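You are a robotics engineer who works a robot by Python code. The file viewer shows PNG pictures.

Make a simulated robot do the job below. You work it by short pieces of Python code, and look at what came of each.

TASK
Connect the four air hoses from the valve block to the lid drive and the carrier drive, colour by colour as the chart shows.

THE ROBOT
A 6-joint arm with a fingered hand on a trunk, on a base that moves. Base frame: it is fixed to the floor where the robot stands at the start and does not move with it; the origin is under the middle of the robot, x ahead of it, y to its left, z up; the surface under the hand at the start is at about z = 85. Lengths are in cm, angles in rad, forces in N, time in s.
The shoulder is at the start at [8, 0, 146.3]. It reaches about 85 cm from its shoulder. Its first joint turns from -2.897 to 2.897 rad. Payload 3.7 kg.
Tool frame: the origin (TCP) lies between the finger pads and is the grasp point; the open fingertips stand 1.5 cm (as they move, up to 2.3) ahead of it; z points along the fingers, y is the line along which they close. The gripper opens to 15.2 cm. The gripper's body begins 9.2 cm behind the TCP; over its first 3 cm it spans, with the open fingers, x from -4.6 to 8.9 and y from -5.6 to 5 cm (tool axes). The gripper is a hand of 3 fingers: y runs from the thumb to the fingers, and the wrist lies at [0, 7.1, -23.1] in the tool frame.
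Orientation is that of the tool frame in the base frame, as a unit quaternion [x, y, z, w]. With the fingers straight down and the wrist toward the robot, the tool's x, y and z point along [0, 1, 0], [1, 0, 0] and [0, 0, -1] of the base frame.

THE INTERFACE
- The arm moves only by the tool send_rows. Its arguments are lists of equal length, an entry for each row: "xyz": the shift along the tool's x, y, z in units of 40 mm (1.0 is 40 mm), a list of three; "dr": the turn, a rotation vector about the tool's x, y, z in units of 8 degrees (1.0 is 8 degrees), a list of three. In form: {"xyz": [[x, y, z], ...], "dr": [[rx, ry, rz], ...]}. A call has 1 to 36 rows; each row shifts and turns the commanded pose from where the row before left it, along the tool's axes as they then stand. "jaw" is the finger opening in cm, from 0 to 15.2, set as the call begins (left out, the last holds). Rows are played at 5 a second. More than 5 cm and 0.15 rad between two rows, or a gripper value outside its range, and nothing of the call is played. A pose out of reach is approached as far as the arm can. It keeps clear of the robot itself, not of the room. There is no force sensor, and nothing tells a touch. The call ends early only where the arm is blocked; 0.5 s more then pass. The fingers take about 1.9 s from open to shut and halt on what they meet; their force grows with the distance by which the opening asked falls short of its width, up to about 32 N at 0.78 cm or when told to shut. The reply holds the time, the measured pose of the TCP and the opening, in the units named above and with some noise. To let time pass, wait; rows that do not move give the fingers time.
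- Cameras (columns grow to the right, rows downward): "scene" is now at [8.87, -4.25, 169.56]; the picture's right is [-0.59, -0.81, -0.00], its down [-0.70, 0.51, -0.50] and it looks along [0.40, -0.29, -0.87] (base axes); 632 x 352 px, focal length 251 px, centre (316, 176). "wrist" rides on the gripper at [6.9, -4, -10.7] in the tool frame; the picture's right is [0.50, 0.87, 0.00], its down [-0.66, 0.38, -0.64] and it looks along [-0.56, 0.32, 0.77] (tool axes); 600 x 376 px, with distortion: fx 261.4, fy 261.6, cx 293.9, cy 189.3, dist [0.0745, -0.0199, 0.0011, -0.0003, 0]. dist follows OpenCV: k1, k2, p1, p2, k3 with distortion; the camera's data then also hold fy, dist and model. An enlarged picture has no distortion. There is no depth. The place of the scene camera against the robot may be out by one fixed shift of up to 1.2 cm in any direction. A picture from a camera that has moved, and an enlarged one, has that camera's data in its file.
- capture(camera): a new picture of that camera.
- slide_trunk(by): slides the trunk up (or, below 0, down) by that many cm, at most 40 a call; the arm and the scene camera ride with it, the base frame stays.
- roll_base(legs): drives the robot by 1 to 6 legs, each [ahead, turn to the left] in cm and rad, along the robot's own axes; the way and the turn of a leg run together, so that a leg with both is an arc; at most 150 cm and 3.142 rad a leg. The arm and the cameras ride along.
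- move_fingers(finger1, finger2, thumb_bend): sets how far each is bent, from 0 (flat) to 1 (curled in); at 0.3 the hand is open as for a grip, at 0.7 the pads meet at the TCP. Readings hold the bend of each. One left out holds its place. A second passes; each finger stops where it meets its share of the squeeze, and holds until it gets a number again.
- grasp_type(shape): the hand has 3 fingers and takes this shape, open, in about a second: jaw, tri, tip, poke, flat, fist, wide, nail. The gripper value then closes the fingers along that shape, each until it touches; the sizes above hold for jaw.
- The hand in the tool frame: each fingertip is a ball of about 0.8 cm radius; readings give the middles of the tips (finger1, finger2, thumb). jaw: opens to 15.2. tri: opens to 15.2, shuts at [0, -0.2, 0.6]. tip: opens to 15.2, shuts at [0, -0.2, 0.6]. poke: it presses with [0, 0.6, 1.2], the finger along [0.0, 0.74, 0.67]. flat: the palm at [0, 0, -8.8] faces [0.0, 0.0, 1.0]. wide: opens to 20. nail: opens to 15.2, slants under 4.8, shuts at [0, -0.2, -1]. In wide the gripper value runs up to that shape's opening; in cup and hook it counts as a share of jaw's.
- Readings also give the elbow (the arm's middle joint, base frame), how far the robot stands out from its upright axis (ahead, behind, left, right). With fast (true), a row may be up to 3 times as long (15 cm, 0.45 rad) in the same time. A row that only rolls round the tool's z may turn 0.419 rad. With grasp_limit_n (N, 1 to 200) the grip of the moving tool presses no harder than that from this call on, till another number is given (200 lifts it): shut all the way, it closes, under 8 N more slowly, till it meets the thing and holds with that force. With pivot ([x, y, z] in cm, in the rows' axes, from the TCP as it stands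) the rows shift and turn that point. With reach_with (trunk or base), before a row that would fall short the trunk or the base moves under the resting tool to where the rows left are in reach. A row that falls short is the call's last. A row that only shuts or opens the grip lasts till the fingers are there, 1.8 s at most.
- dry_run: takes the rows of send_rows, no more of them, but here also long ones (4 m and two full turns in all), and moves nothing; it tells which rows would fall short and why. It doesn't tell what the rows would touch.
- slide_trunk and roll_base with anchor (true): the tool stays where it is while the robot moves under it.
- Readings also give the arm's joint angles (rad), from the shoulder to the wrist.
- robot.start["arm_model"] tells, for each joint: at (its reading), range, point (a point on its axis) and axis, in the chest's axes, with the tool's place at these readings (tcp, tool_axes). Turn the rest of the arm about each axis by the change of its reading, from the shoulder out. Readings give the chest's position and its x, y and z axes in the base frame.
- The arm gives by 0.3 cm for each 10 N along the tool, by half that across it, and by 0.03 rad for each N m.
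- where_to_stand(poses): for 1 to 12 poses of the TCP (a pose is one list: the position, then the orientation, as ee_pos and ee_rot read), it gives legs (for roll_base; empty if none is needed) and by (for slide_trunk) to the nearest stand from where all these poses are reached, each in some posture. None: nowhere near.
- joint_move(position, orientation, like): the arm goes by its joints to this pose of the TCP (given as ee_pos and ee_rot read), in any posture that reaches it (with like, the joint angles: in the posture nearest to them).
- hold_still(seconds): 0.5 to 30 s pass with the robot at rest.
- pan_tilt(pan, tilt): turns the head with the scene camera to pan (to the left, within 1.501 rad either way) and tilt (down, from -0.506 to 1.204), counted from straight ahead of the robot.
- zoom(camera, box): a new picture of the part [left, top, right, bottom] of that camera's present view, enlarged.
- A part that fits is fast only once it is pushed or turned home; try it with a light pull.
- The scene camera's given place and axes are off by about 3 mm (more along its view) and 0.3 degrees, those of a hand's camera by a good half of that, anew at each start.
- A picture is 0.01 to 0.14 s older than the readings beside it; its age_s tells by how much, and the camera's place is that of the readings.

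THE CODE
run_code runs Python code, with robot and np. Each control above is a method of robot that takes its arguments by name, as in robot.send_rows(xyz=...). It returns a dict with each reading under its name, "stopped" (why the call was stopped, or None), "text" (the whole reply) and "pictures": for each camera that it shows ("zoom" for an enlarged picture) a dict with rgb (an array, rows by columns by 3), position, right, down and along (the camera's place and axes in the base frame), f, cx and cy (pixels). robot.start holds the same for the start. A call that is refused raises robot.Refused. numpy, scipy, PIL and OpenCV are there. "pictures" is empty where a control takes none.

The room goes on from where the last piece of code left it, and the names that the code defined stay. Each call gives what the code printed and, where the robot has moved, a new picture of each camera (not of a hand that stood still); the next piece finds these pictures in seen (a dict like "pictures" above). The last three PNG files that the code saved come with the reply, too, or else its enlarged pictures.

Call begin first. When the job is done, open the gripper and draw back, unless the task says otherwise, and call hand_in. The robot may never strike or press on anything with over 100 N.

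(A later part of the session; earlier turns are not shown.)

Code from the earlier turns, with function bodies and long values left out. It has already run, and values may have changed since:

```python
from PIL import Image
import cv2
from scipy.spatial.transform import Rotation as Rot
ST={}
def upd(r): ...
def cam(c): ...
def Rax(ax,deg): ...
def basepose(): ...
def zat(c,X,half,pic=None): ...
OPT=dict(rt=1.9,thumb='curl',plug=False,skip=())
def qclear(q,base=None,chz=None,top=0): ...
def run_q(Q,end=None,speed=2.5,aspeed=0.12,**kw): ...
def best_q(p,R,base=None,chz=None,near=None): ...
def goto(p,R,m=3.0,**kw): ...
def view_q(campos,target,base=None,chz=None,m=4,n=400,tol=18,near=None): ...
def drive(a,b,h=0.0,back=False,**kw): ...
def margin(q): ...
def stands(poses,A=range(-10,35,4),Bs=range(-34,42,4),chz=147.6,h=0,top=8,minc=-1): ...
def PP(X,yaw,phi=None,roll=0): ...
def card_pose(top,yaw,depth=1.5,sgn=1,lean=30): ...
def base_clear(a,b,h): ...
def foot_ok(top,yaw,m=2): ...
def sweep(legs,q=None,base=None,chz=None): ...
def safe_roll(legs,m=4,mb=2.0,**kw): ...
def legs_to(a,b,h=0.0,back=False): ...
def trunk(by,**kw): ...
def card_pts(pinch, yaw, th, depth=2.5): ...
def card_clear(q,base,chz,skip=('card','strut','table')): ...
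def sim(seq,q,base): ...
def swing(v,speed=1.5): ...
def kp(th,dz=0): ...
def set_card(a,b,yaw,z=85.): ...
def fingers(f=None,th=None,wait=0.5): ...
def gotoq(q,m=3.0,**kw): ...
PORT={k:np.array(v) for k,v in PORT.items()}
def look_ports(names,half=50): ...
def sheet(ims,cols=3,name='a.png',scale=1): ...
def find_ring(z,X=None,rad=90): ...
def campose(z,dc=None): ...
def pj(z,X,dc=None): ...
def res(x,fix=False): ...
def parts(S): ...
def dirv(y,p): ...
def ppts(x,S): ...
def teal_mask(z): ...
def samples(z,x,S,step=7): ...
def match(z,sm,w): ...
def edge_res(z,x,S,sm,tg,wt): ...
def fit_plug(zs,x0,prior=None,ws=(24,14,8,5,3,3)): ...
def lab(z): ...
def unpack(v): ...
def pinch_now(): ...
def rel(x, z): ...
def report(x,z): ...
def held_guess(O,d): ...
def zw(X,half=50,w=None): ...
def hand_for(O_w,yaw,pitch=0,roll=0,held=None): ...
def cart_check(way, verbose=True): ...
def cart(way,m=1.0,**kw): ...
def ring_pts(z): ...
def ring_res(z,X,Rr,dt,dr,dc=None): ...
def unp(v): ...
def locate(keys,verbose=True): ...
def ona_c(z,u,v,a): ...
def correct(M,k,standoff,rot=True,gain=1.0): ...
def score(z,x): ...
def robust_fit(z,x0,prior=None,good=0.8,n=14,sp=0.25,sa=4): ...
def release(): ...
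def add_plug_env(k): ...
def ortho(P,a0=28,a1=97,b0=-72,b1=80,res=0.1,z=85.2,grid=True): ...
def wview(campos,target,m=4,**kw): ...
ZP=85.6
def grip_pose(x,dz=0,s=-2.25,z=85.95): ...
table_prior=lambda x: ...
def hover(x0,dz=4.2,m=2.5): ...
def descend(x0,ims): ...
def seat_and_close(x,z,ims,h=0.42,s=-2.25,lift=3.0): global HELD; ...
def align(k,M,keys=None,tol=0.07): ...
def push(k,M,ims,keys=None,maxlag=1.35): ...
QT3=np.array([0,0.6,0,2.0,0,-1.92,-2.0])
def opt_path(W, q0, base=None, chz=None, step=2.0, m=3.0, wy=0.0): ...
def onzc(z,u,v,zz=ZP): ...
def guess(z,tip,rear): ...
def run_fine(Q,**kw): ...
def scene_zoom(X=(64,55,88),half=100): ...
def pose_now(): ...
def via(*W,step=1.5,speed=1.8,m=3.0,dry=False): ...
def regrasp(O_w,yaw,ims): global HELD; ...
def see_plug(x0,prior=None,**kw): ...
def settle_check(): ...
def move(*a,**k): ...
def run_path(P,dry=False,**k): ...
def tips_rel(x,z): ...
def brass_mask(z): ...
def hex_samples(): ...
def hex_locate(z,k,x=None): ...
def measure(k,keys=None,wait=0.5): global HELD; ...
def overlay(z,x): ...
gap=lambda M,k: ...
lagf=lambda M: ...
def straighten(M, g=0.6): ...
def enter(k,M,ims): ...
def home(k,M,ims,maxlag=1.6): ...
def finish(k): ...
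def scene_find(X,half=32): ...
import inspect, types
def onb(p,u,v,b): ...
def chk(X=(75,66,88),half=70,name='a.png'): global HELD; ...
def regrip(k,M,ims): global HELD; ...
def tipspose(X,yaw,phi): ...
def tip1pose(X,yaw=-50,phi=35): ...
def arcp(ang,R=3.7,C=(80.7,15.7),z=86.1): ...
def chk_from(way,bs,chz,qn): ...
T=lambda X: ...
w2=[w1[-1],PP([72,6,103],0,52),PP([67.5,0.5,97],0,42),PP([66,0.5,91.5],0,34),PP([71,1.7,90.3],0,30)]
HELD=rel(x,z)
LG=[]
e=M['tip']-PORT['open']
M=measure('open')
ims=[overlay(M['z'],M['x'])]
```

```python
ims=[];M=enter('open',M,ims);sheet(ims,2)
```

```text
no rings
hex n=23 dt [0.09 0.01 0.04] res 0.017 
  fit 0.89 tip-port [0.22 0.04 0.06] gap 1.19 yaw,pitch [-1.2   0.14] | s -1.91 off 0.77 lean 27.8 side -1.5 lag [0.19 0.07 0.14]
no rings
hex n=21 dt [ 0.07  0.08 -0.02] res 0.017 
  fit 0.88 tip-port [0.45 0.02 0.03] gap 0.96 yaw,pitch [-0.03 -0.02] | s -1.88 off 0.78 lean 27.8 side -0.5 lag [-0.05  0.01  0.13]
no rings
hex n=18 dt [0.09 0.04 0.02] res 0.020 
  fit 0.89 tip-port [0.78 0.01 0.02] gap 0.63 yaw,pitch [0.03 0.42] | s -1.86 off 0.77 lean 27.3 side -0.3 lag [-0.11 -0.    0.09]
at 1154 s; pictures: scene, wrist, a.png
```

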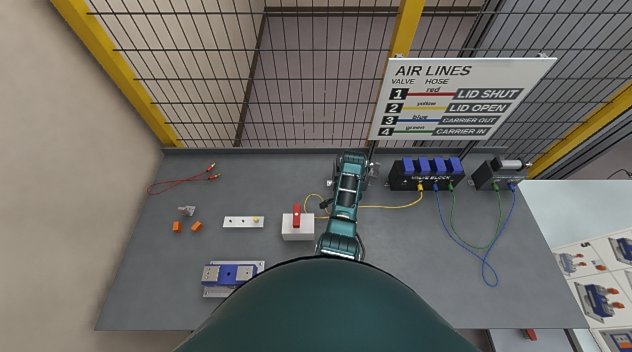

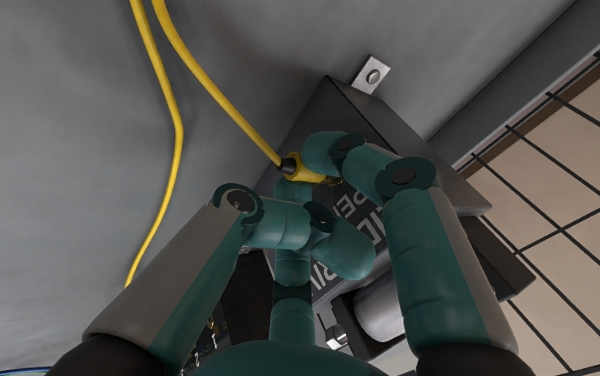

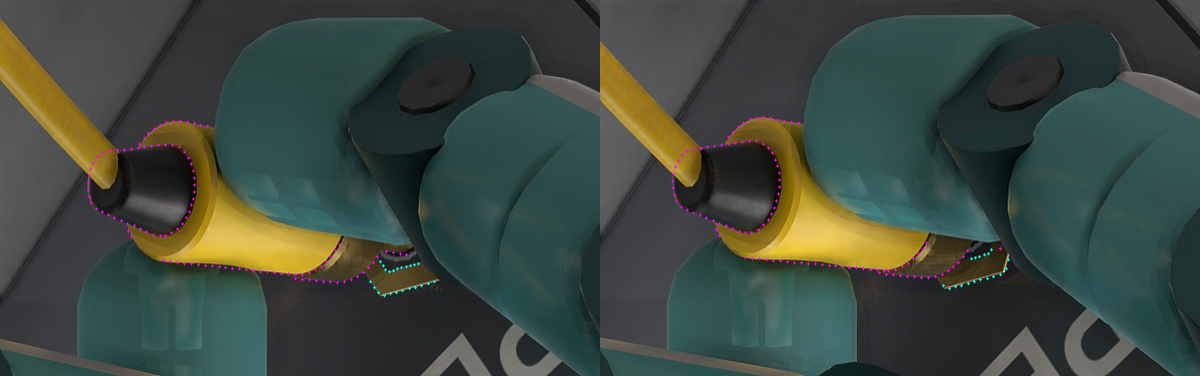

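```python
ims=[];M=regrip('open',M,ims);M=home('open',M,ims);sheet(ims,2)
```

```text
bend [0.64, 0.64, 1.0] [[1.83, 0.98, 0.62], [-1.77, 0.93, 0.59], [-0.06, 3.08, -4.02]]
no rings
hex n=25 dt [0.17 0.04 0.01] res 0.024 
  fit 0.83 tip-port [0.68 0.07 0.07] gap 0.72 yaw,pitch [ 0.43 -1.09] | s -1.52 off 0.69 lean 29.0 side 0.1 lag [ 0.16 -0.04  0.13]
bend [0.64, 0.64, 1.0] [[1.83, 0.98, 0.62], [-1.77, 0.93, 0.59], [-0.06, 3.08, -4.02]]
fit med 0.50 score 0.86 plug [76.31  1.67 90.29] yaw,pitch [ 0.8  -0.72] | grip at s=-2.14 axis off (tool) [-0.09 -0.03  0.05] lean 30.7 side 0.7
bend [0.66, 0.66, 1.0] [[1.31, 0.81, 0.66], [-1.36, 0.7, 0.64], [-0.06, 3.08, -4.02]]
no rings
hex n=20 dt [0.15 0.06 0.04] res 0.018 
  fit 0.88 tip-port [ 0.81 -0.01 -0.  ] gap 0.59 yaw,pitch [0.08 1.88] | s -2.17 off 0.24 lean 28.1 side 0.0 lag [ 0.27 -0.    0.07]
[[1.31, 0.81, 0.66], [-1.36, 0.7, 0.64], [-0.06, 3.08, -4.02]]
no rings
hex n=18 dt [ 0.06  0.11 -0.04] res 0.018 
  fit 0.84 tip-port [0.71 0.05 0.05] gap 0.69 yaw,pitch [0.12 0.91] | s -2.17 off 0.26 lean 29.0 side 0.0 lag [0.17 0.06 0.12]
no rings
hex n=20 dt [ 0.06  0.11 -0.03] res 0.020 
  fit 0.85 tip-port [0.73 0.05 0.05] gap 0.67 yaw,pitch [0.07 1.21] | s -2.16 off 0.27 lean 28.7 side -0.0 lag [-0.05  0.08  0.09]
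no rings
hex n=19 dt [0.13 0.06 0.03] res 0.018 
  fit 0.89 tip-port [0.75 0.03 0.04] gap 0.65 yaw,pitch [-0.21  0.8 ] | s -2.12 off 0.26 lean 29.0 side -0.3 lag [-0.23  0.06  0.06]
no rings
hex n=21 dt [0.06 0.15 0.02] res 0.022 
  fit 0.86 tip-port [0.85 0.06 0.05] gap 0.56 yaw,pitch [-0.22  0.48] | s -2.08 off 0.26 lean 29.1 side -0.3 lag [-0.35  0.1   0.07]
no rings
hex n=20 dt [ 0.02  0.03 -0.  ] res 0.018 
  fit 0.88 tip-port [0.97 0.   0.01] gap 0.43 yaw,pitch [-0.37  0.56] | s -2.07 off 0.27 lean 29.0 side -0.5 lag [-0.47  0.06  0.02]
no rings
hex n=12 dt [-0.02 -0.04  0.01] res 0.016 
  fit 0.85 tip-port [1.31 0.02 0.06] gap 0.09 yaw,pitch [-0.5   0.34] | s -2.09 off 0.27 lean 29.1 side -0.6 lag [-0.39  0.09  0.07]
no rings
hex not seen 
  fit 0.81 tip-port [ 1.31  0.   -0.06] gap 0.09 yaw,pitch [-0.32  0.81] | s -2.09 off 0.28 lean 28.8 side -0.4 lag [-0.59  0.08 -0.07]
no rings
hex not seen 
  fit 0.82 tip-port [1.28 0.04 0.06] gap 0.13 yaw,pitch [-0.32  0.48] | s -2.14 off 0.27 lean 29.5 side -0.5 lag [-0.04  0.06  0.09]
no rings
hex not seen 
  fit 0.84 tip-port [ 1.18 -0.07 -0.  ] gap 0.23 yaw,pitch [-0.21  0.07] | s -2.25 off 0.33 lean 30.0 side -0.4 lag [ 0.16 -0.04  0.1 ]
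PULL TEST False gap 0.23 pull lag 0.16
at 1172 s; pictures: scene, wrist, a.png
```

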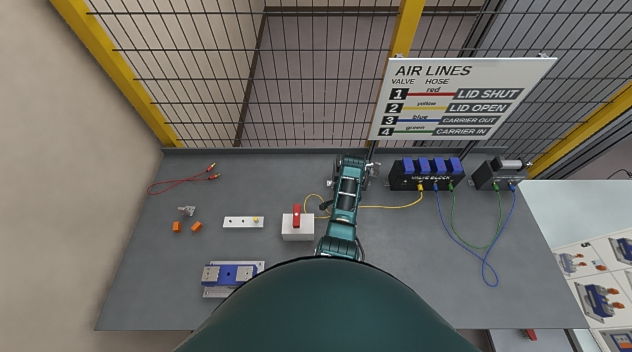

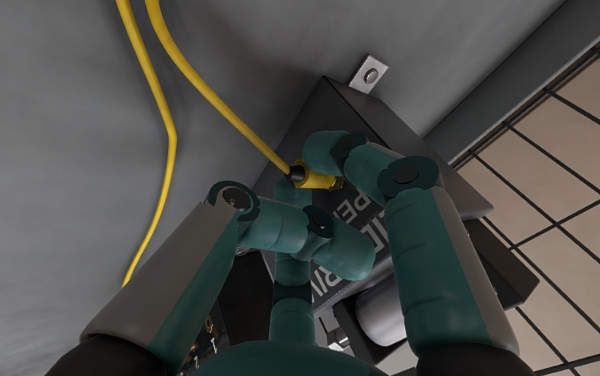

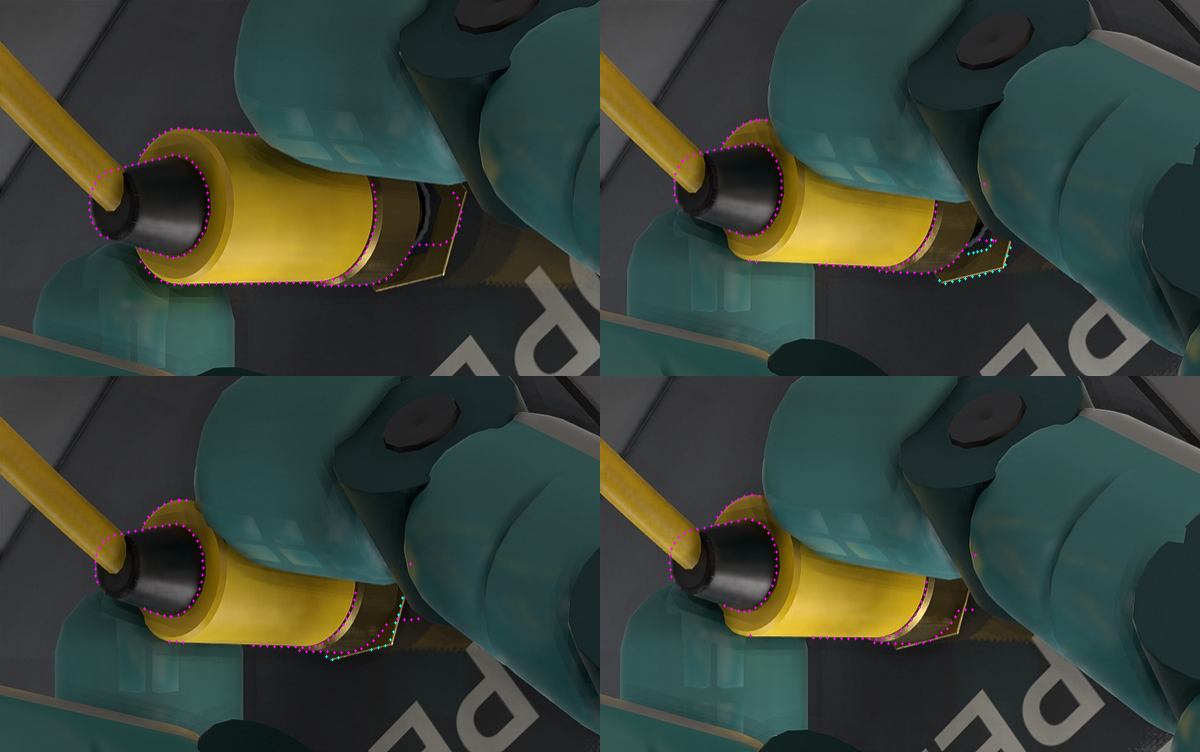

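```python
def seatpic(k):
    z=zw(PORT[k]-[0.3,0,0],50);u,v=pj(z,np.array([PORT[k]]))[0][0];u,v=int(u),int(v)
    c=z['rgb'][max(v-90,0):v+110,max(u-170,0):u+130].astype(np.float32);c=255*(c/255)**0.6
    return cv2.resize(c.astype(np.uint8),(600,400),interpolation=cv2.INTER_CUBIC)
ims=[]
move(ST['cp']+[0.8,0,0],step=0.25,quiet=True);M=measure('open');ims.append(seatpic('open'))
move(ST['cp']+[-0.85,0,0],step=0.3,quiet=True);M=measure('open');ims.append(seatpic('open'))
move(ST['cp']+[-0.45,0,0],step=0.2,quiet=True);M=measure('open');ims.append(seatpic('open'))
move(ST['cp']+[0.4,0,0],step=0.2,quiet=True);M=measure('open');ims.append(seatpic('open'))
Image.fromarray(np.vstack([np.hstack(ims[:2]),np.hstack(ims[2:])])).save('a.png')
```

```text
no rings
hex not seen 
  fit 0.86 tip-port [ 1.3  -0.06 -0.02] gap 0.10 yaw,pitch [-0.16  0.8 ] | s -2.08 off 0.29 lean 28.6 side -0.2 lag [-0.7  -0.02  0.02]
no rings
hex not seen 
  fit 0.84 tip-port [ 1.35 -0.11  0.02] gap 0.05 yaw,pitch [-0.42  0.61] | s -2.16 off 0.30 lean 29.4 side -0.4 lag [ 0.12 -0.06  0.07]
no rings
hex not seen 
  fit 0.85 tip-port [1.28 0.02 0.06] gap 0.12 yaw,pitch [-0.16  0.64] | s -2.25 off 0.31 lean 29.5 side -0.3 lag [0.41 0.03 0.11]
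no rings
hex not seen 
  fit 0.83 tip-port [ 1.4  -0.15  0.04] gap 0.00 yaw,pitch [-0.39  0.59] | s -2.17 off 0.29 lean 29.4 side -0.5 lag [ 0.2  -0.13  0.08]
at 1178 s; pictures: scene, wrist, a.png
```

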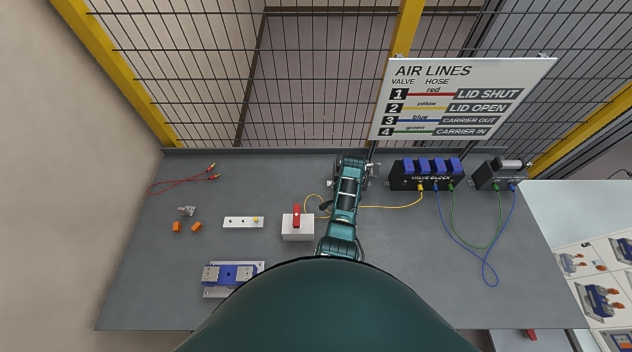

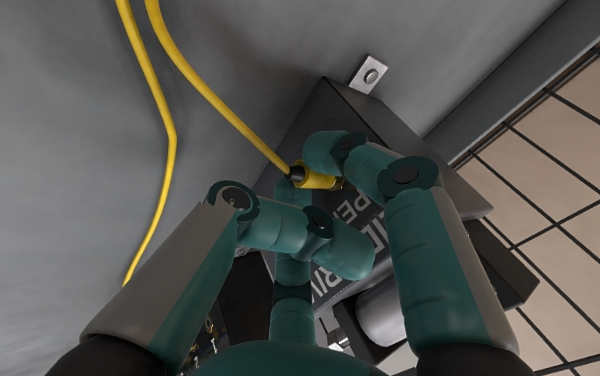

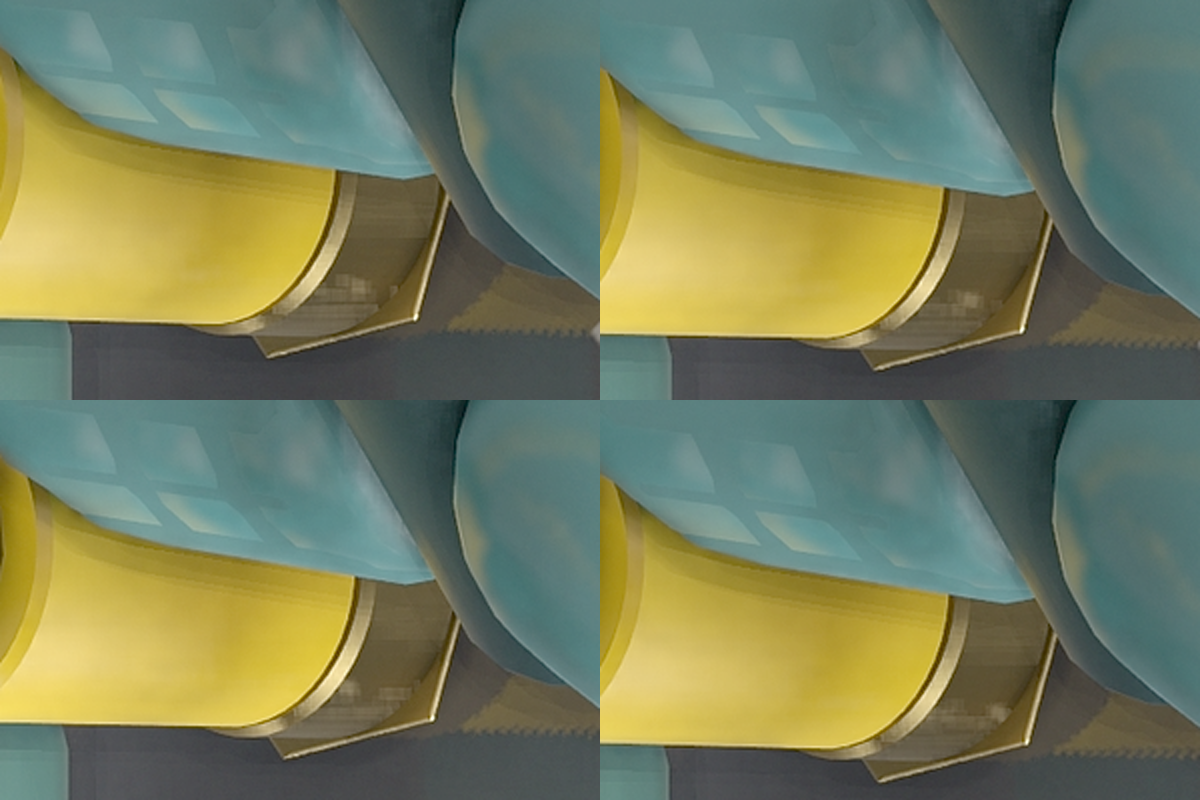

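```python
finish('open')
cart([(ST['cp']+[-4,-2,8],Rax('y',-16)@ST['cR'])],quiet=True)
gotoq(QT3,m=3,quiet=True)
s=cam('scene');z1=zat('scene',(74,-8,85),110);z2=zat('scene',(80,60,85),70)
Image.fromarray(z1['rgb']).resize((1264,704),Image.LANCZOS).save('a.png');Image.fromarray(ortho([s,z2],55,96,30,80,res=0.05,z=85.4)).save('c.png')
```

```text
bend [0.64, 0.64, 1.0] [[1.81, 0.97, 0.6], [-1.86, 0.98, 0.55], [-0.06, 3.08, -4.02]]
bend [0.61, 0.61, 1.0] [[2.18, 1.34, 0.61], [-2.25, 1.25, 0.66], [-0.06, 3.08, -4.02]]
path ok: margin 0.12 (1.58, 'lid', 'f2') end q [ 0.24  0.31  0.    1.44 -0.03 -1.85 -0.25] 4 rows
t 1182.3 p [72.58  2.06 94.17] cmd [72.58  1.83 94.01] rot err deg 0.18 open 3.87 q [ 0.24  0.31  0.    1.44 -0.03 -1.86 -0.25] base [18.82 11.42] 0.002 chestz 147.31 stopped None
open seat [-0.17  0.08  0.12] [-0.4   0.02] 0.89
path ok: margin 0.09 (2.83, 'lid', 'f1') end q [ 0.38  0.08  0.    1.96  0.07 -1.88 -0.36] 7 rows
Traceback (most recent call last):
  File "code197", line 5, in <module>
    Image.fromarray(z1['rgb']).resize((1264,704),Image.LANCZOS).save('a.png');Image.fromarray(ortho([s,z2],55,96,30,80,res=0.05,z=85.4)).save('c.png')
                                                                                              ~~~~~^^^^^^^^^^^^^^^^^^^^^^^^^^^^^^^^^^^^
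  File "code79", line 20, in ortho
    x=int((b1-b)/res);out[::6,x]=255;cv2.putText(out,str(b),(x+2,12),0,0.45,(255,255,0),1)
                      ~~~^^^^^^^
IndexError: index 1000 is out of bounds for axis 1 with size 1000
at 1188 s; pictures: scene, wrist, b.png, a.png
```

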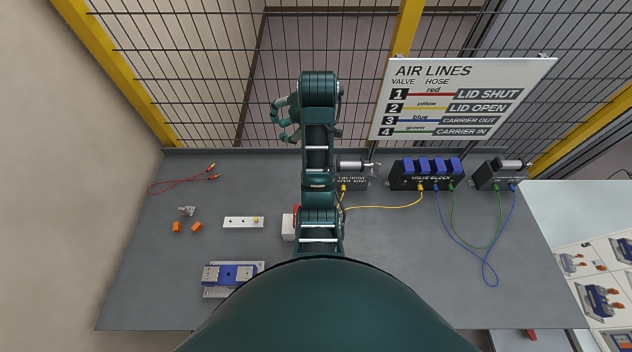

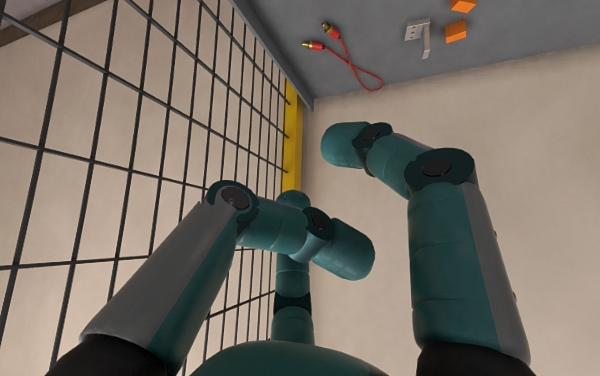

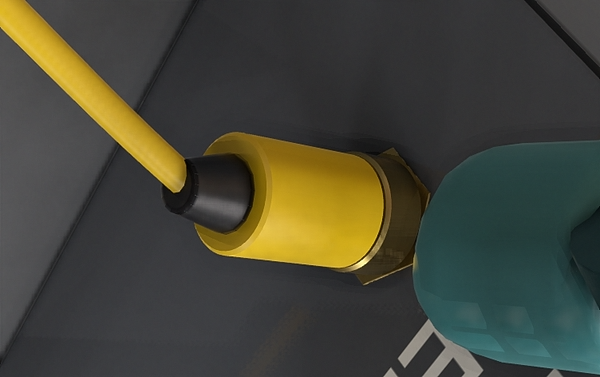

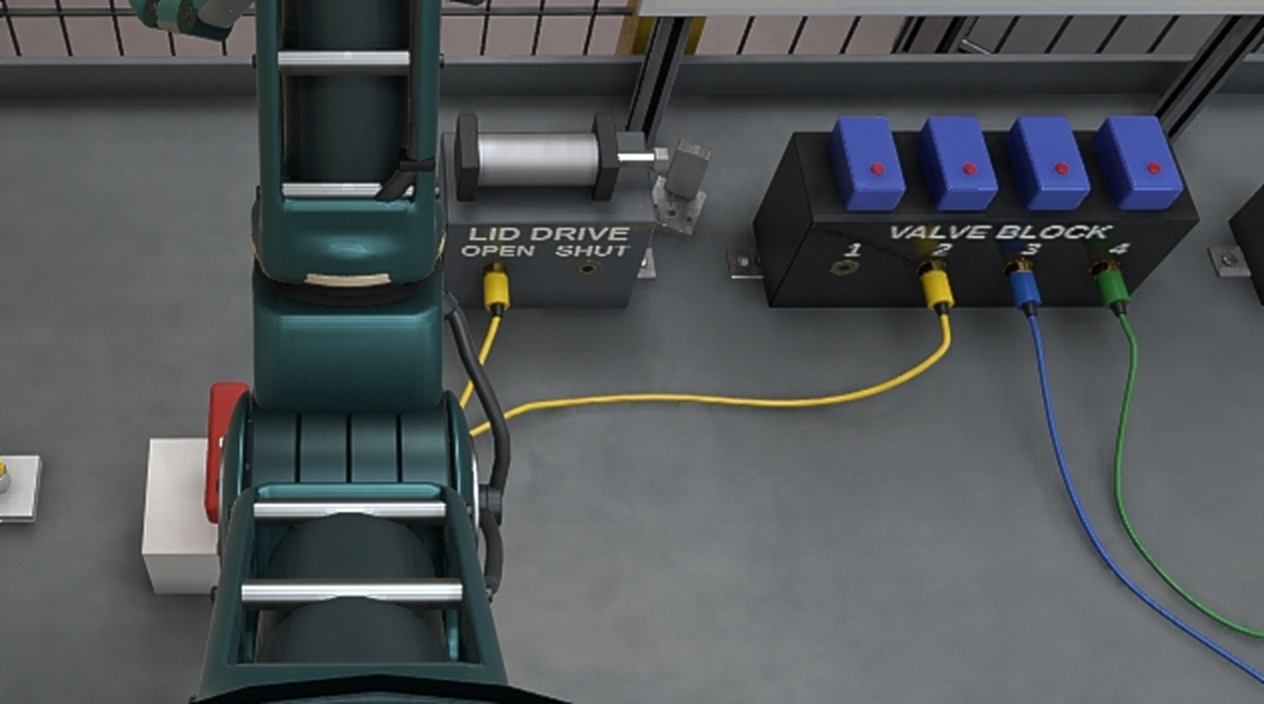

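```python
z=scene_find((82,54,ZP),28)
Image.fromarray(ortho([s,z2],55,96,31,80,res=0.05,z=85.4)).save('c.png')
```

```text
at 1188 s; pictures: a.png, c.png
```

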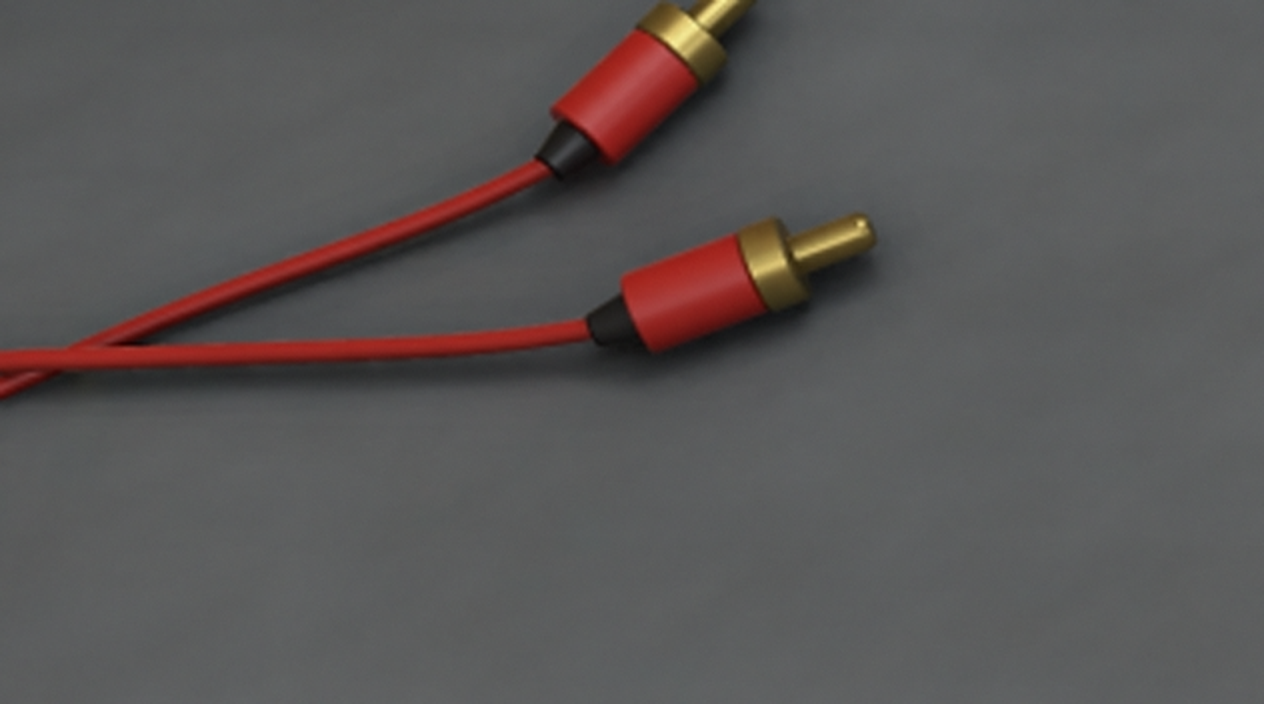

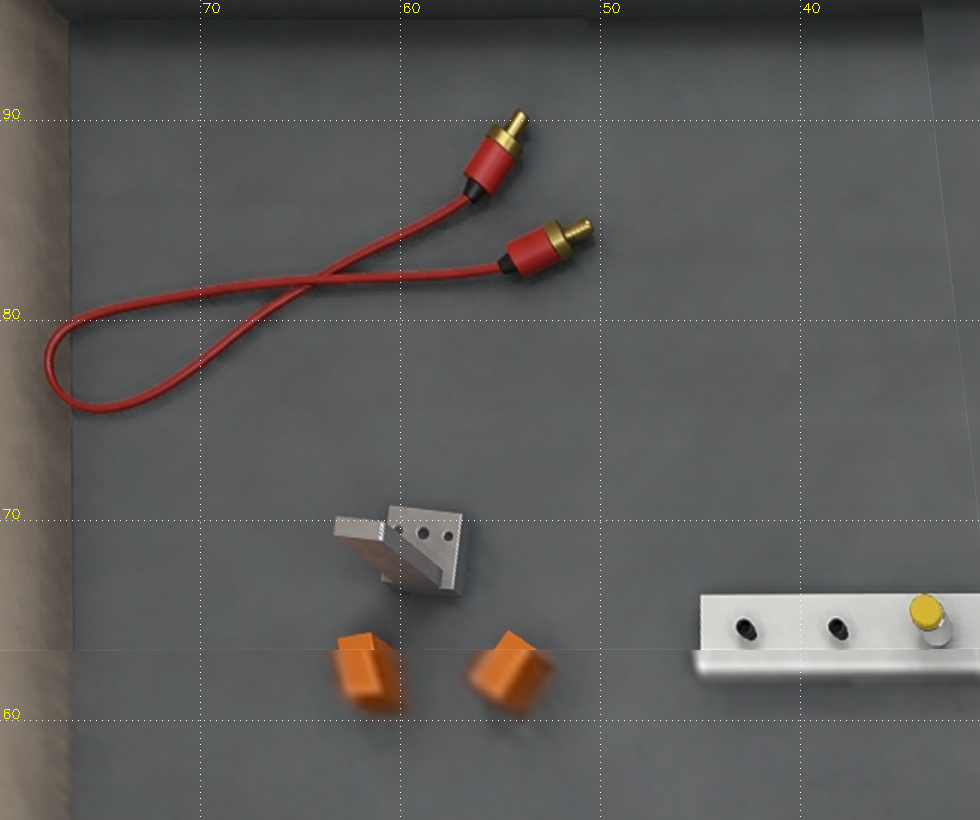

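```python
xr=guess(z,(872/2,226/2),(593/2,330/2));print(xr,np.degrees(xr[3]))
poses=[grip_pose(xr),grip_pose(xr,4.2),PP([62,-10,86],-80),PP([62,-10,90],-80)]
for chz in (147.3,143,140): print(chz,stands(poses,A=range(18,34,2),Bs=range(16,40,3),chz=chz,top=8))
```

```text
len 5.0182541453577745
[84.22 51.55 85.6  -1.11  0.02] -63.71758272844133
147.3 [(0.17, 32, 37)]
143 [(0.17, 30, 37), (0.14, 32, 37), (0.11, 28, 37), (0.1, 30, 34), (0.08, 32, 34), (0.03, 32, 31)]
140 [(0.12, 26, 37), (0.08, 28, 37), (0.05, 30, 37), (0.03, 32, 37), (0.02, 28, 34), (-0.01, 30, 34)]
at 1188 s; pictures: none, as the robot has not moved
```

```python
for bs in [(26,34,0),(28,34,0),(28,32,0),(30,32,0),(30,30,0),(26,36,0)]:
  for chz in (147.3,144,141):
    r=[best_q(*P,base=bs,chz=chz,near=np.array([0,.4,0,1.2,0,-1.6,1])) for P in [grip_pose(xr),grip_pose(xr,3.2),PP([62,-10,86],-80),PP([61,-6,86],-80)]]
    print(bs,chz,'%.1f'%base_clear(*bs),[None if q is None else round(margin(q),2) for q in r],r[1])
```

```text
(26, 34, 0) 147.3 6.4 [None, None, np.float64(0.15), np.float64(0.42)] None
(26, 34, 0) 144 6.4 [None, None, np.float64(0.38), np.float64(0.27)] None
(26, 34, 0) 141 6.4 [None, np.float64(0.11), np.float64(0.24), np.float64(0.15)] [-0.5   0.84  0.    0.56  0.18 -1.39  1.58]
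(28, 34, 0) 147.3 5.9 [None, None, np.float64(0.29), np.float64(0.39)] None
(28, 34, 0) 144 5.9 [None, np.float64(0.11), np.float64(0.34), np.float64(0.24)] [-0.52  0.78  0.    0.56  0.18 -1.33  1.59]
(28, 34, 0) 141 5.9 [np.float64(0.09), np.float64(0.34), np.float64(0.21), np.float64(0.13)] [-0.52  0.72  0.    0.79  0.17 -1.51  1.62]
(28, 32, 0) 147.3 7.8 [None, None, np.float64(0.44), np.float64(0.35)] None
(28, 32, 0) 144 7.8 [None, None, np.float64(0.29), np.float64(0.22)] None
(28, 32, 0) 141 7.8 [None, np.float64(0.22), np.float64(0.17), np.float64(0.1)] [-0.55  0.78  0.    0.67  0.18 -1.44  1.64]
(30, 32, 0) 147.3 7.5 [None, None, np.float64(0.41), np.float64(0.33)] None
(30, 32, 0) 144 7.5 [None, np.float64(0.22), np.float64(0.26), np.float64(0.19)] [-0.57  0.73  0.    0.67  0.18 -1.38  1.65]
(30, 32, 0) 141 7.5 [np.float64(0.2), np.float64(0.41), np.float64(0.14), np.float64(0.08)] [-0.57  0.69  0.    0.86  0.17 -1.53  1.68]
(30, 30, 0) 147.3 7.9 [None, None, np.float64(0.37), np.float64(0.31)] None
(30, 30, 0) 144 7.9 [None, np.float64(0.02), np.float64(0.23), np.float64(0.17)] [-0.61  0.82  0.    0.47  0.18 -1.27  1.67]
(30, 30, 0) 141 7.9 [np.float64(-0.01), np.float64(0.3), np.float64(0.11), np.float64(0.06)] [-0.61  0.75  0.    0.75  0.17 -1.47  1.7 ]
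(26, 36, 0) 147.3 4.4 [None, None, None, np.float64(0.39)] None
(26, 36, 0) 144 4.4 [None, None, np.float64(0.26), np.float64(0.31)] None
(26, 36, 0) 141 4.4 [None, np.float64(0.25), np.float64(0.3), np.float64(0.18)] [-0.47  0.77  0.    0.7   0.18 -1.47  1.56]
at 1188 s; pictures: none, as the robot has not moved
```

```python
safe_roll([[-5,0]])
L=legs_to(13,33.3,0,back=True);print(L);safe_roll(L)
q=np.array([-0.2,0.3,0,2.15,0,-1.9,1.3]);(a,b,h),_=basepose()
gotoq(q,m=5,quiet=True)
t=np.arctan2(33.2-b,30-a);safe_roll([[0,t-h],[np.hypot(33.2-b,30-a),0]])
print(qclear(ST['q'],chz=141,top=3))
```

```text
sweep ((16.99, 'fence', 'th'), 20.9, array([13.65, 11.39,  0.  ]))
t 1189.5 p [ 70.88  20.13 122.3 ] cmd [ 70.88  20.13 122.3 ] rot err deg 0.0 open 3.87 q [-0.    0.61  0.    2.   -0.01 -1.93 -2.  ] base [13.57 11.59] 0.001 chestz 147.11 stopped None
chest ((np.float64(13.298488565426839), np.float64(11.43929638899227), np.float64(0.0015458697043791991)), np.float64(147.11)) stands out [59.8, 26.8, 30.4, 30.4]
[[0, np.float64(-1.558688929740145)], [np.float64(-21.862741314666305), 0], [0, np.float64(1.5571430600357656)]]
sweep ((17.38, 'chart', 'f2'), 6.2, array([13. , 33.3, -0. ]))
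t 1198.8 p [ 71.64  40.83 122.12] cmd [ 71.64  40.83 122.12] rot err deg 0.0 open 3.86 q [-0.    0.61  0.    2.   -0.01 -1.93 -2.  ] base [13.61 32.99] -0.016 chestz 147.21 stopped None
chest ((np.float64(13.897283357697903), np.float64(33.06145966644324), np.float64(-0.013730494029363993)), np.float64(147.21)) stands out [60.0, 26.8, 30.4, 30.4]
sweep ((5.23, 'fence', 'f1'), 6.3, array([30.02, 33.15,  0.01]))
t 1207.3 p [ 85.35  34.19 115.93] cmd [ 85.35  34.19 115.93] rot err deg 0.0 open 3.88 q [-0.2   0.3   0.    2.15  0.   -1.9   1.3 ] base [30.02 33.02] 0.007 chestz 147.22 stopped None
chest ((np.float64(29.908494369737426), np.float64(33.22765812595562), np.float64(0.008973465065255759)), np.float64(147.22)) stands out [59.1, 26.8, 30.4, 30.4]
[(5.3, 'fence', 'f1'), (16.75, 'fix2', 'upper'), (17.6, 'keyh', 'upper')]
at 1207 s; pictures: scene, wrist
```

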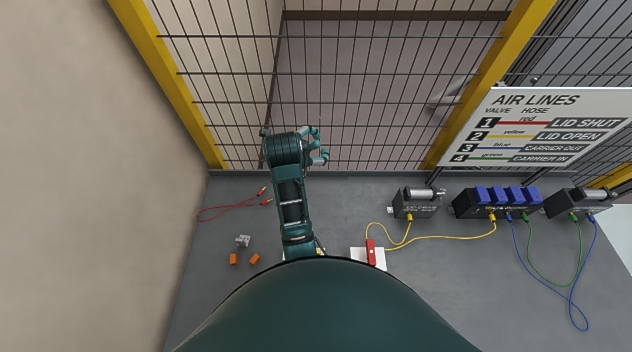

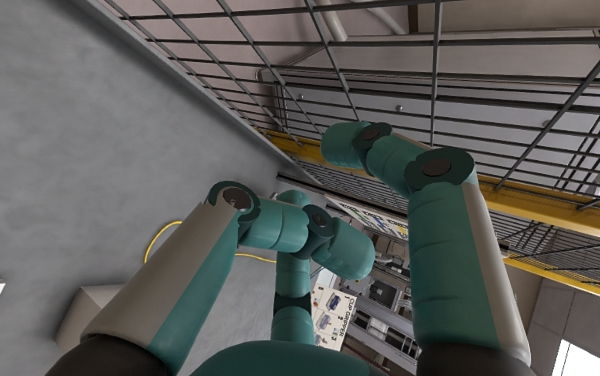

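```python
trunk(141-basepose()[1]);upd(robot.pan_tilt(pan=-0.15,tilt=1.0))
w=hover(xr,4.2)
ims=[];x,z=descend(xr,ims);sheet(ims,2)
OPT.update(rt=1.6,plug=True)
WR=[(81,48,98,15,-75),(78,36,108,35,-85),(74,20,112,45,-90),(69,4,108,35,-90),(63,-8,96,12,-85)]
Q,info=opt_path([(83.2,53.6,89,2,-64)]+WR,best_q(*grip_pose(x,3)),step=6);print(info.round(1));OPT.update(rt=2.6,plug=False)
```

```text
t 1208.6 p [ 85.41  34.26 109.87] cmd [ 85.41  34.26 109.87] rot err deg 0.0 open 3.87 q [-0.2   0.3   0.    2.15  0.   -1.9   1.3 ] base [30.02 33.02] 0.007 chestz 140.89 stopped None
t 1213.9 p [82.65 54.07 90.17] cmd [82.77 54.5  90.24] rot err deg 0.25 open 3.88 q [-0.54  0.64  0.    0.98  0.17 -1.6   1.67] base [30.02 33.02] 0.007 chestz 140.9 stopped None
fit med 0.19 score 0.96 plug [83.76 51.42 85.57] yaw,pitch [-65.27   1.54] | grip at s=-1.65 axis off (tool) [-0.21 -2.07  3.82] lean 28.4 side -1.4
path ok: margin 0.40 (2.98, 'table', 'f1') end q [-0.54  0.65  0.    0.9   0.17 -1.54  1.69] 3 rows
t 1215.7 p [82.27 54.28 88.42] cmd [82.39 54.41 88.54] rot err deg 0.19 open 3.88 q [-0.54  0.64  0.    0.92  0.17 -1.54  1.68] base [30.02 33.02] 0.007 chestz 140.9 stopped None
fit med 0.43 score 0.90 plug [83.69 51.52 85.59] yaw,pitch [-65.27   1.41] | grip at s=-1.87 axis off (tool) [ 0.02 -0.42  0.76] lean 28.5 side -0.1
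[[ 82.1  50.7  93.6   0.1   7.5 -70.7  -4.4   5.7  -0.5   0.7   1.    0.1  -1.8   1.8]
 [ 81.   47.7  98.2   0.2  15.8 -79.3  -3.9   5.1  -0.5   0.7   1.2  -0.   -1.9   1.9]
 [ 80.1  43.5 101.6   0.4  27.  -87.   10.5   5.3  -0.6   0.5   1.4  -0.3  -1.9   2. ]
 [ 79.   39.2 105.2   0.3  36.6 -86.4  20.2   6.6  -0.6   0.4   1.6  -0.6  -1.9   2. ]
 [ 77.8  34.6 108.2   0.2  46.4 -84.1  23.4   7.6  -0.6   0.3   1.7  -0.8  -1.9   1.9]
 [ 76.4  29.3 109.5   0.1  54.7 -83.6  20.5   8.4  -0.5   0.3   1.8  -0.9  -1.9   1.7]
 [ 75.1  24.  110.9   0.1  60.4 -85.5  16.5   8.9  -0.4   0.2   1.8  -1.   -1.9   1.6]
 [ 73.6  18.7 111.6   0.1  62.9 -89.1  12.1   9.3  -0.3   0.2   1.8  -1.   -1.9   1.5]
 [ 72.   13.5 110.3   0.   60.9 -93.4   6.9   7.4  -0.1   0.2   1.9  -0.9  -1.9   1.4]
 [ 70.3   8.3 109.    0.   56.6 -97.4   3.3   5.6   0.1   0.2   1.9  -0.8  -1.9   1.3]
 [ 68.7   3.3 107.3   0.   51.8 -99.4   0.9   4.2   0.2   0.2   1.9  -0.7  -1.9   1.2]
 [ 66.8  -0.4 103.5   0.   45.2 -99.1  -2.    3.4   0.4   0.2   1.8  -0.6  -1.9   1.1]
 [ 64.9  -4.2  99.8   0.1  38.  -98.4  -3.5   3.1   0.6   0.2   1.8  -0.5  -1.8   1. ]
 [ 63.   -7.9  96.    0.1  29.8 -95.8  -4.    3.    0.7   0.2   1.7  -0.3  -1.8   0.9]]
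at 1217 s; pictures: scene, wrist, a.png
```

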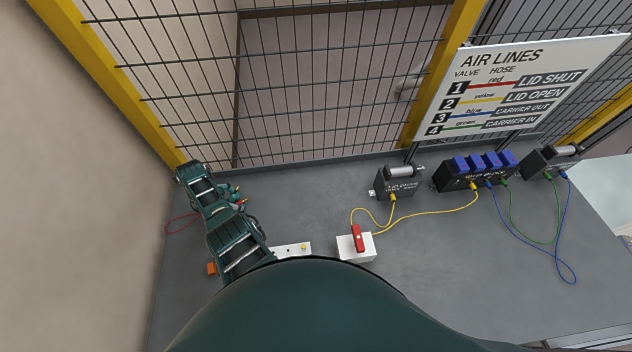

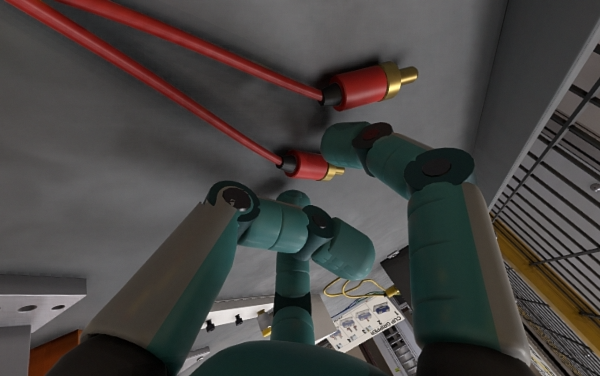

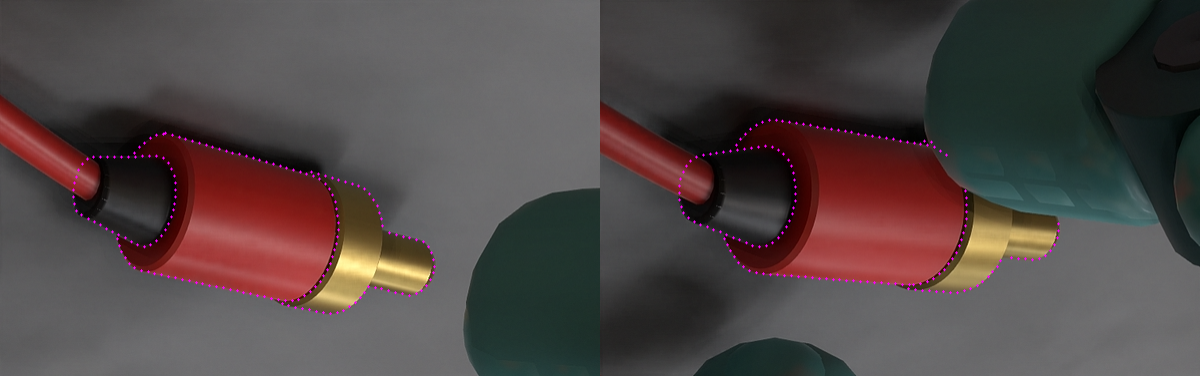

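```python
ims=[];x,z=seat_and_close(x,z,ims,h=0.3,s=-2.15)
via(*WR[:3],speed=2.1)
chk((78,45,86),120)
```

```text
fit med 0.47 score 0.93 plug [83.69 51.44 85.57] yaw,pitch [-65.32   1.43] | grip at s=-2.18 axis off (tool) [ 0.03 -0.16  0.29] lean 28.5 side -0.1
bend [0.66, 0.66, 1.0] [[1.48, 0.87, 0.37], [-1.4, 0.78, 0.38], [-0.06, 3.08, -4.02]]
bend [0.65, 0.67, 1.0] [[1.39, 0.75, 0.87], [-1.16, 0.72, 0.7], [-0.06, 3.08, -4.02]]
fit med 0.51 score 0.88 plug [83.31 51.63 85.64] yaw,pitch [-75.2    1.31] | grip at s=-1.90 axis off (tool) [ 0.01 -0.32  0.6 ] lean 28.5 side -10.0
fit med 0.42 score 0.89 plug [83.37 51.49 88.06] yaw,pitch [-74.57   3.02] | grip at s=-2.00 axis off (tool) [-0.05 -0.41  0.79] lean 26.9 side -9.4
[[1.27, 0.79, 0.75], [-1.16, 0.72, 0.7], [-0.06, 3.08, -4.02]]
via: err 0.2 clear 4.5 roll 18 end [ 74.   20.  112.    0.1  63.3 -83.    8.6   9.   -0.3   0.2   1.9  -1.   -1.9   1.4]
fit med 0.48 score 0.82 plug [ 73.73  17.84 113.16] yaw,pitch [-113.34   61.72] | grip at s=-1.96 axis off (tool) [-0.09 -0.46  0.94] lean 25.5 side -5.9
at 1232 s; pictures: scene, wrist, a.png
```

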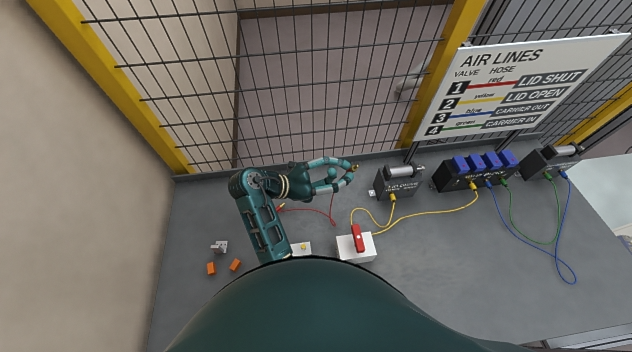

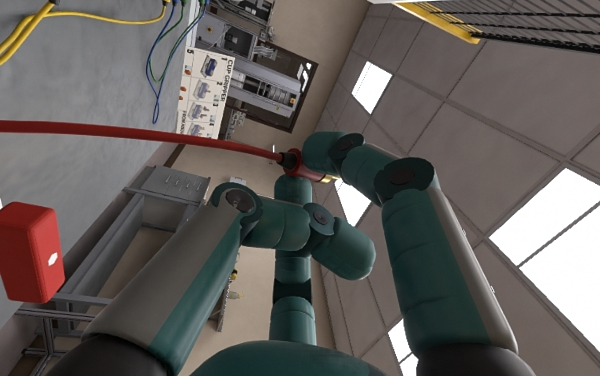

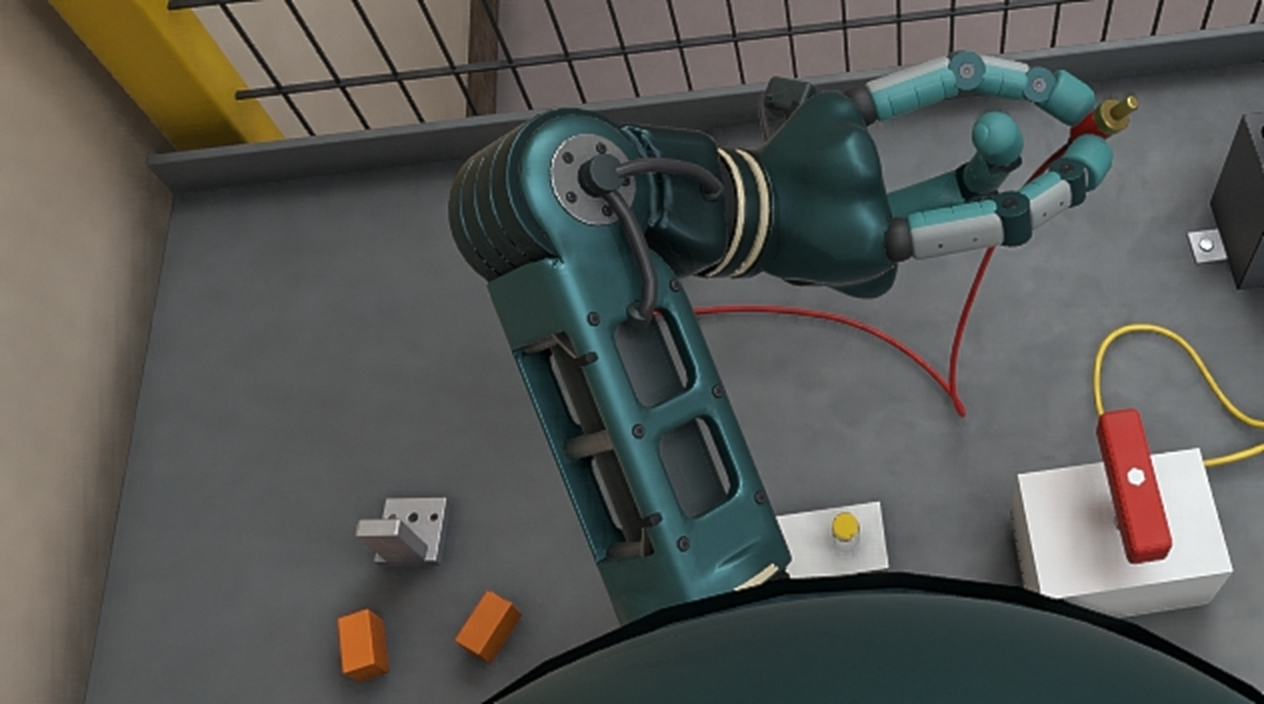

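```python
via(*WR[3:],speed=2.3)
cart([hand_for([61,-12,90],-85,5),hand_for([61,-14,ZP+0.1],-80,1.5)],m=-1,quiet=True)
x0=held_guess(*HELD)
fingers(0.635,wait=0.5);fingers(0.615,wait=0.5);OPT.update(rt=2.6,plug=False)
cart([(ST['cp']+[0,0,5],Rax('x',6)@ST['cR'])],m=-1,quiet=True)
upd(robot.hold_still(seconds=1));w=cam('wrist');s=scene_zoom((74,20,85),130);Image.fromarray(s['rgb']).resize((1264,704),Image.LANCZOS).save('a.png')
```

```text
via: err 0.0 clear 3.7 roll 4 end [ 63.   -8.   96.    0.   18.8 -88.7  -1.2   5.6   0.8   0.3   1.7  -0.1  -1.9   0.7]
path ok: margin -0.02 (0.87, 'table', 'plug') end q [ 1.09  0.5   0.    1.12  0.05 -1.84  0.22] 9 rows
bend [0.63, 0.63, 1.0] [[1.94, 1.11, 0.65], [-1.91, 1.09, 0.59], [0.08, 2.99, -4.04]]
bend [0.61, 0.61, 1.0] [[2.2, 1.26, 0.58], [-2.16, 1.37, 0.51], [0.08, 2.99, -4.04]]
no ik at [ 60.45 -11.04  90.59] q [ 1.1   0.54  0.    1.16  0.08 -1.97  0.22]
Traceback (most recent call last):
  File "code204", line 5, in <module>
    cart([(ST['cp']+[0,0,5],Rax('x',6)@ST['cR'])],m=-1,quiet=True)
    ~~~~^^^^^^^^^^^^^^^^^^^^^^^^^^^^^^^^^^^^^^^^^^^^^^^^^^^^^^^^^^
  File "code68", line 22, in cart
    c=cart_check(way);assert c is not None and c[1]>=m and c[2]>-0.035,'bad path'
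                             ^^^^^^^^^^^^^^^^^^^^^^^^^^^^^^^^^^^^^^^^^
AssertionError: bad path
at 1243 s; pictures: scene, wrist
```

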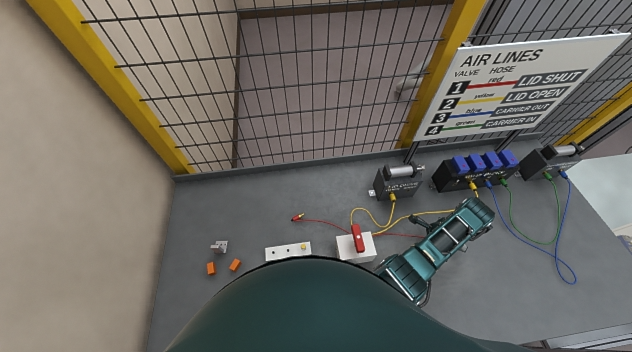

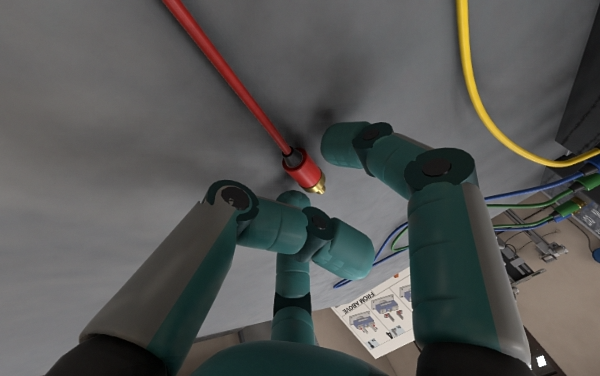

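```python
R=ST['cR'];cart([(ST['cp']+[0,0,5],Rot.from_rotvec(-R[:,0]*np.radians(10)).as_matrix()@R)],m=-1,quiet=True)
upd(robot.hold_still(seconds=1));w=cam('wrist');s=scene_zoom((74,20,85),130);Image.fromarray(s['rgb']).resize((1264,704),Image.LANCZOS).save('a.png')
```

```text
path ok: margin 0.06 (2.5, 'table', 'f2') end q [ 1.07  0.37  0.    1.49  0.01 -1.91  0.24] 5 rows
at 1245 s; pictures: scene, wrist, a.png
```

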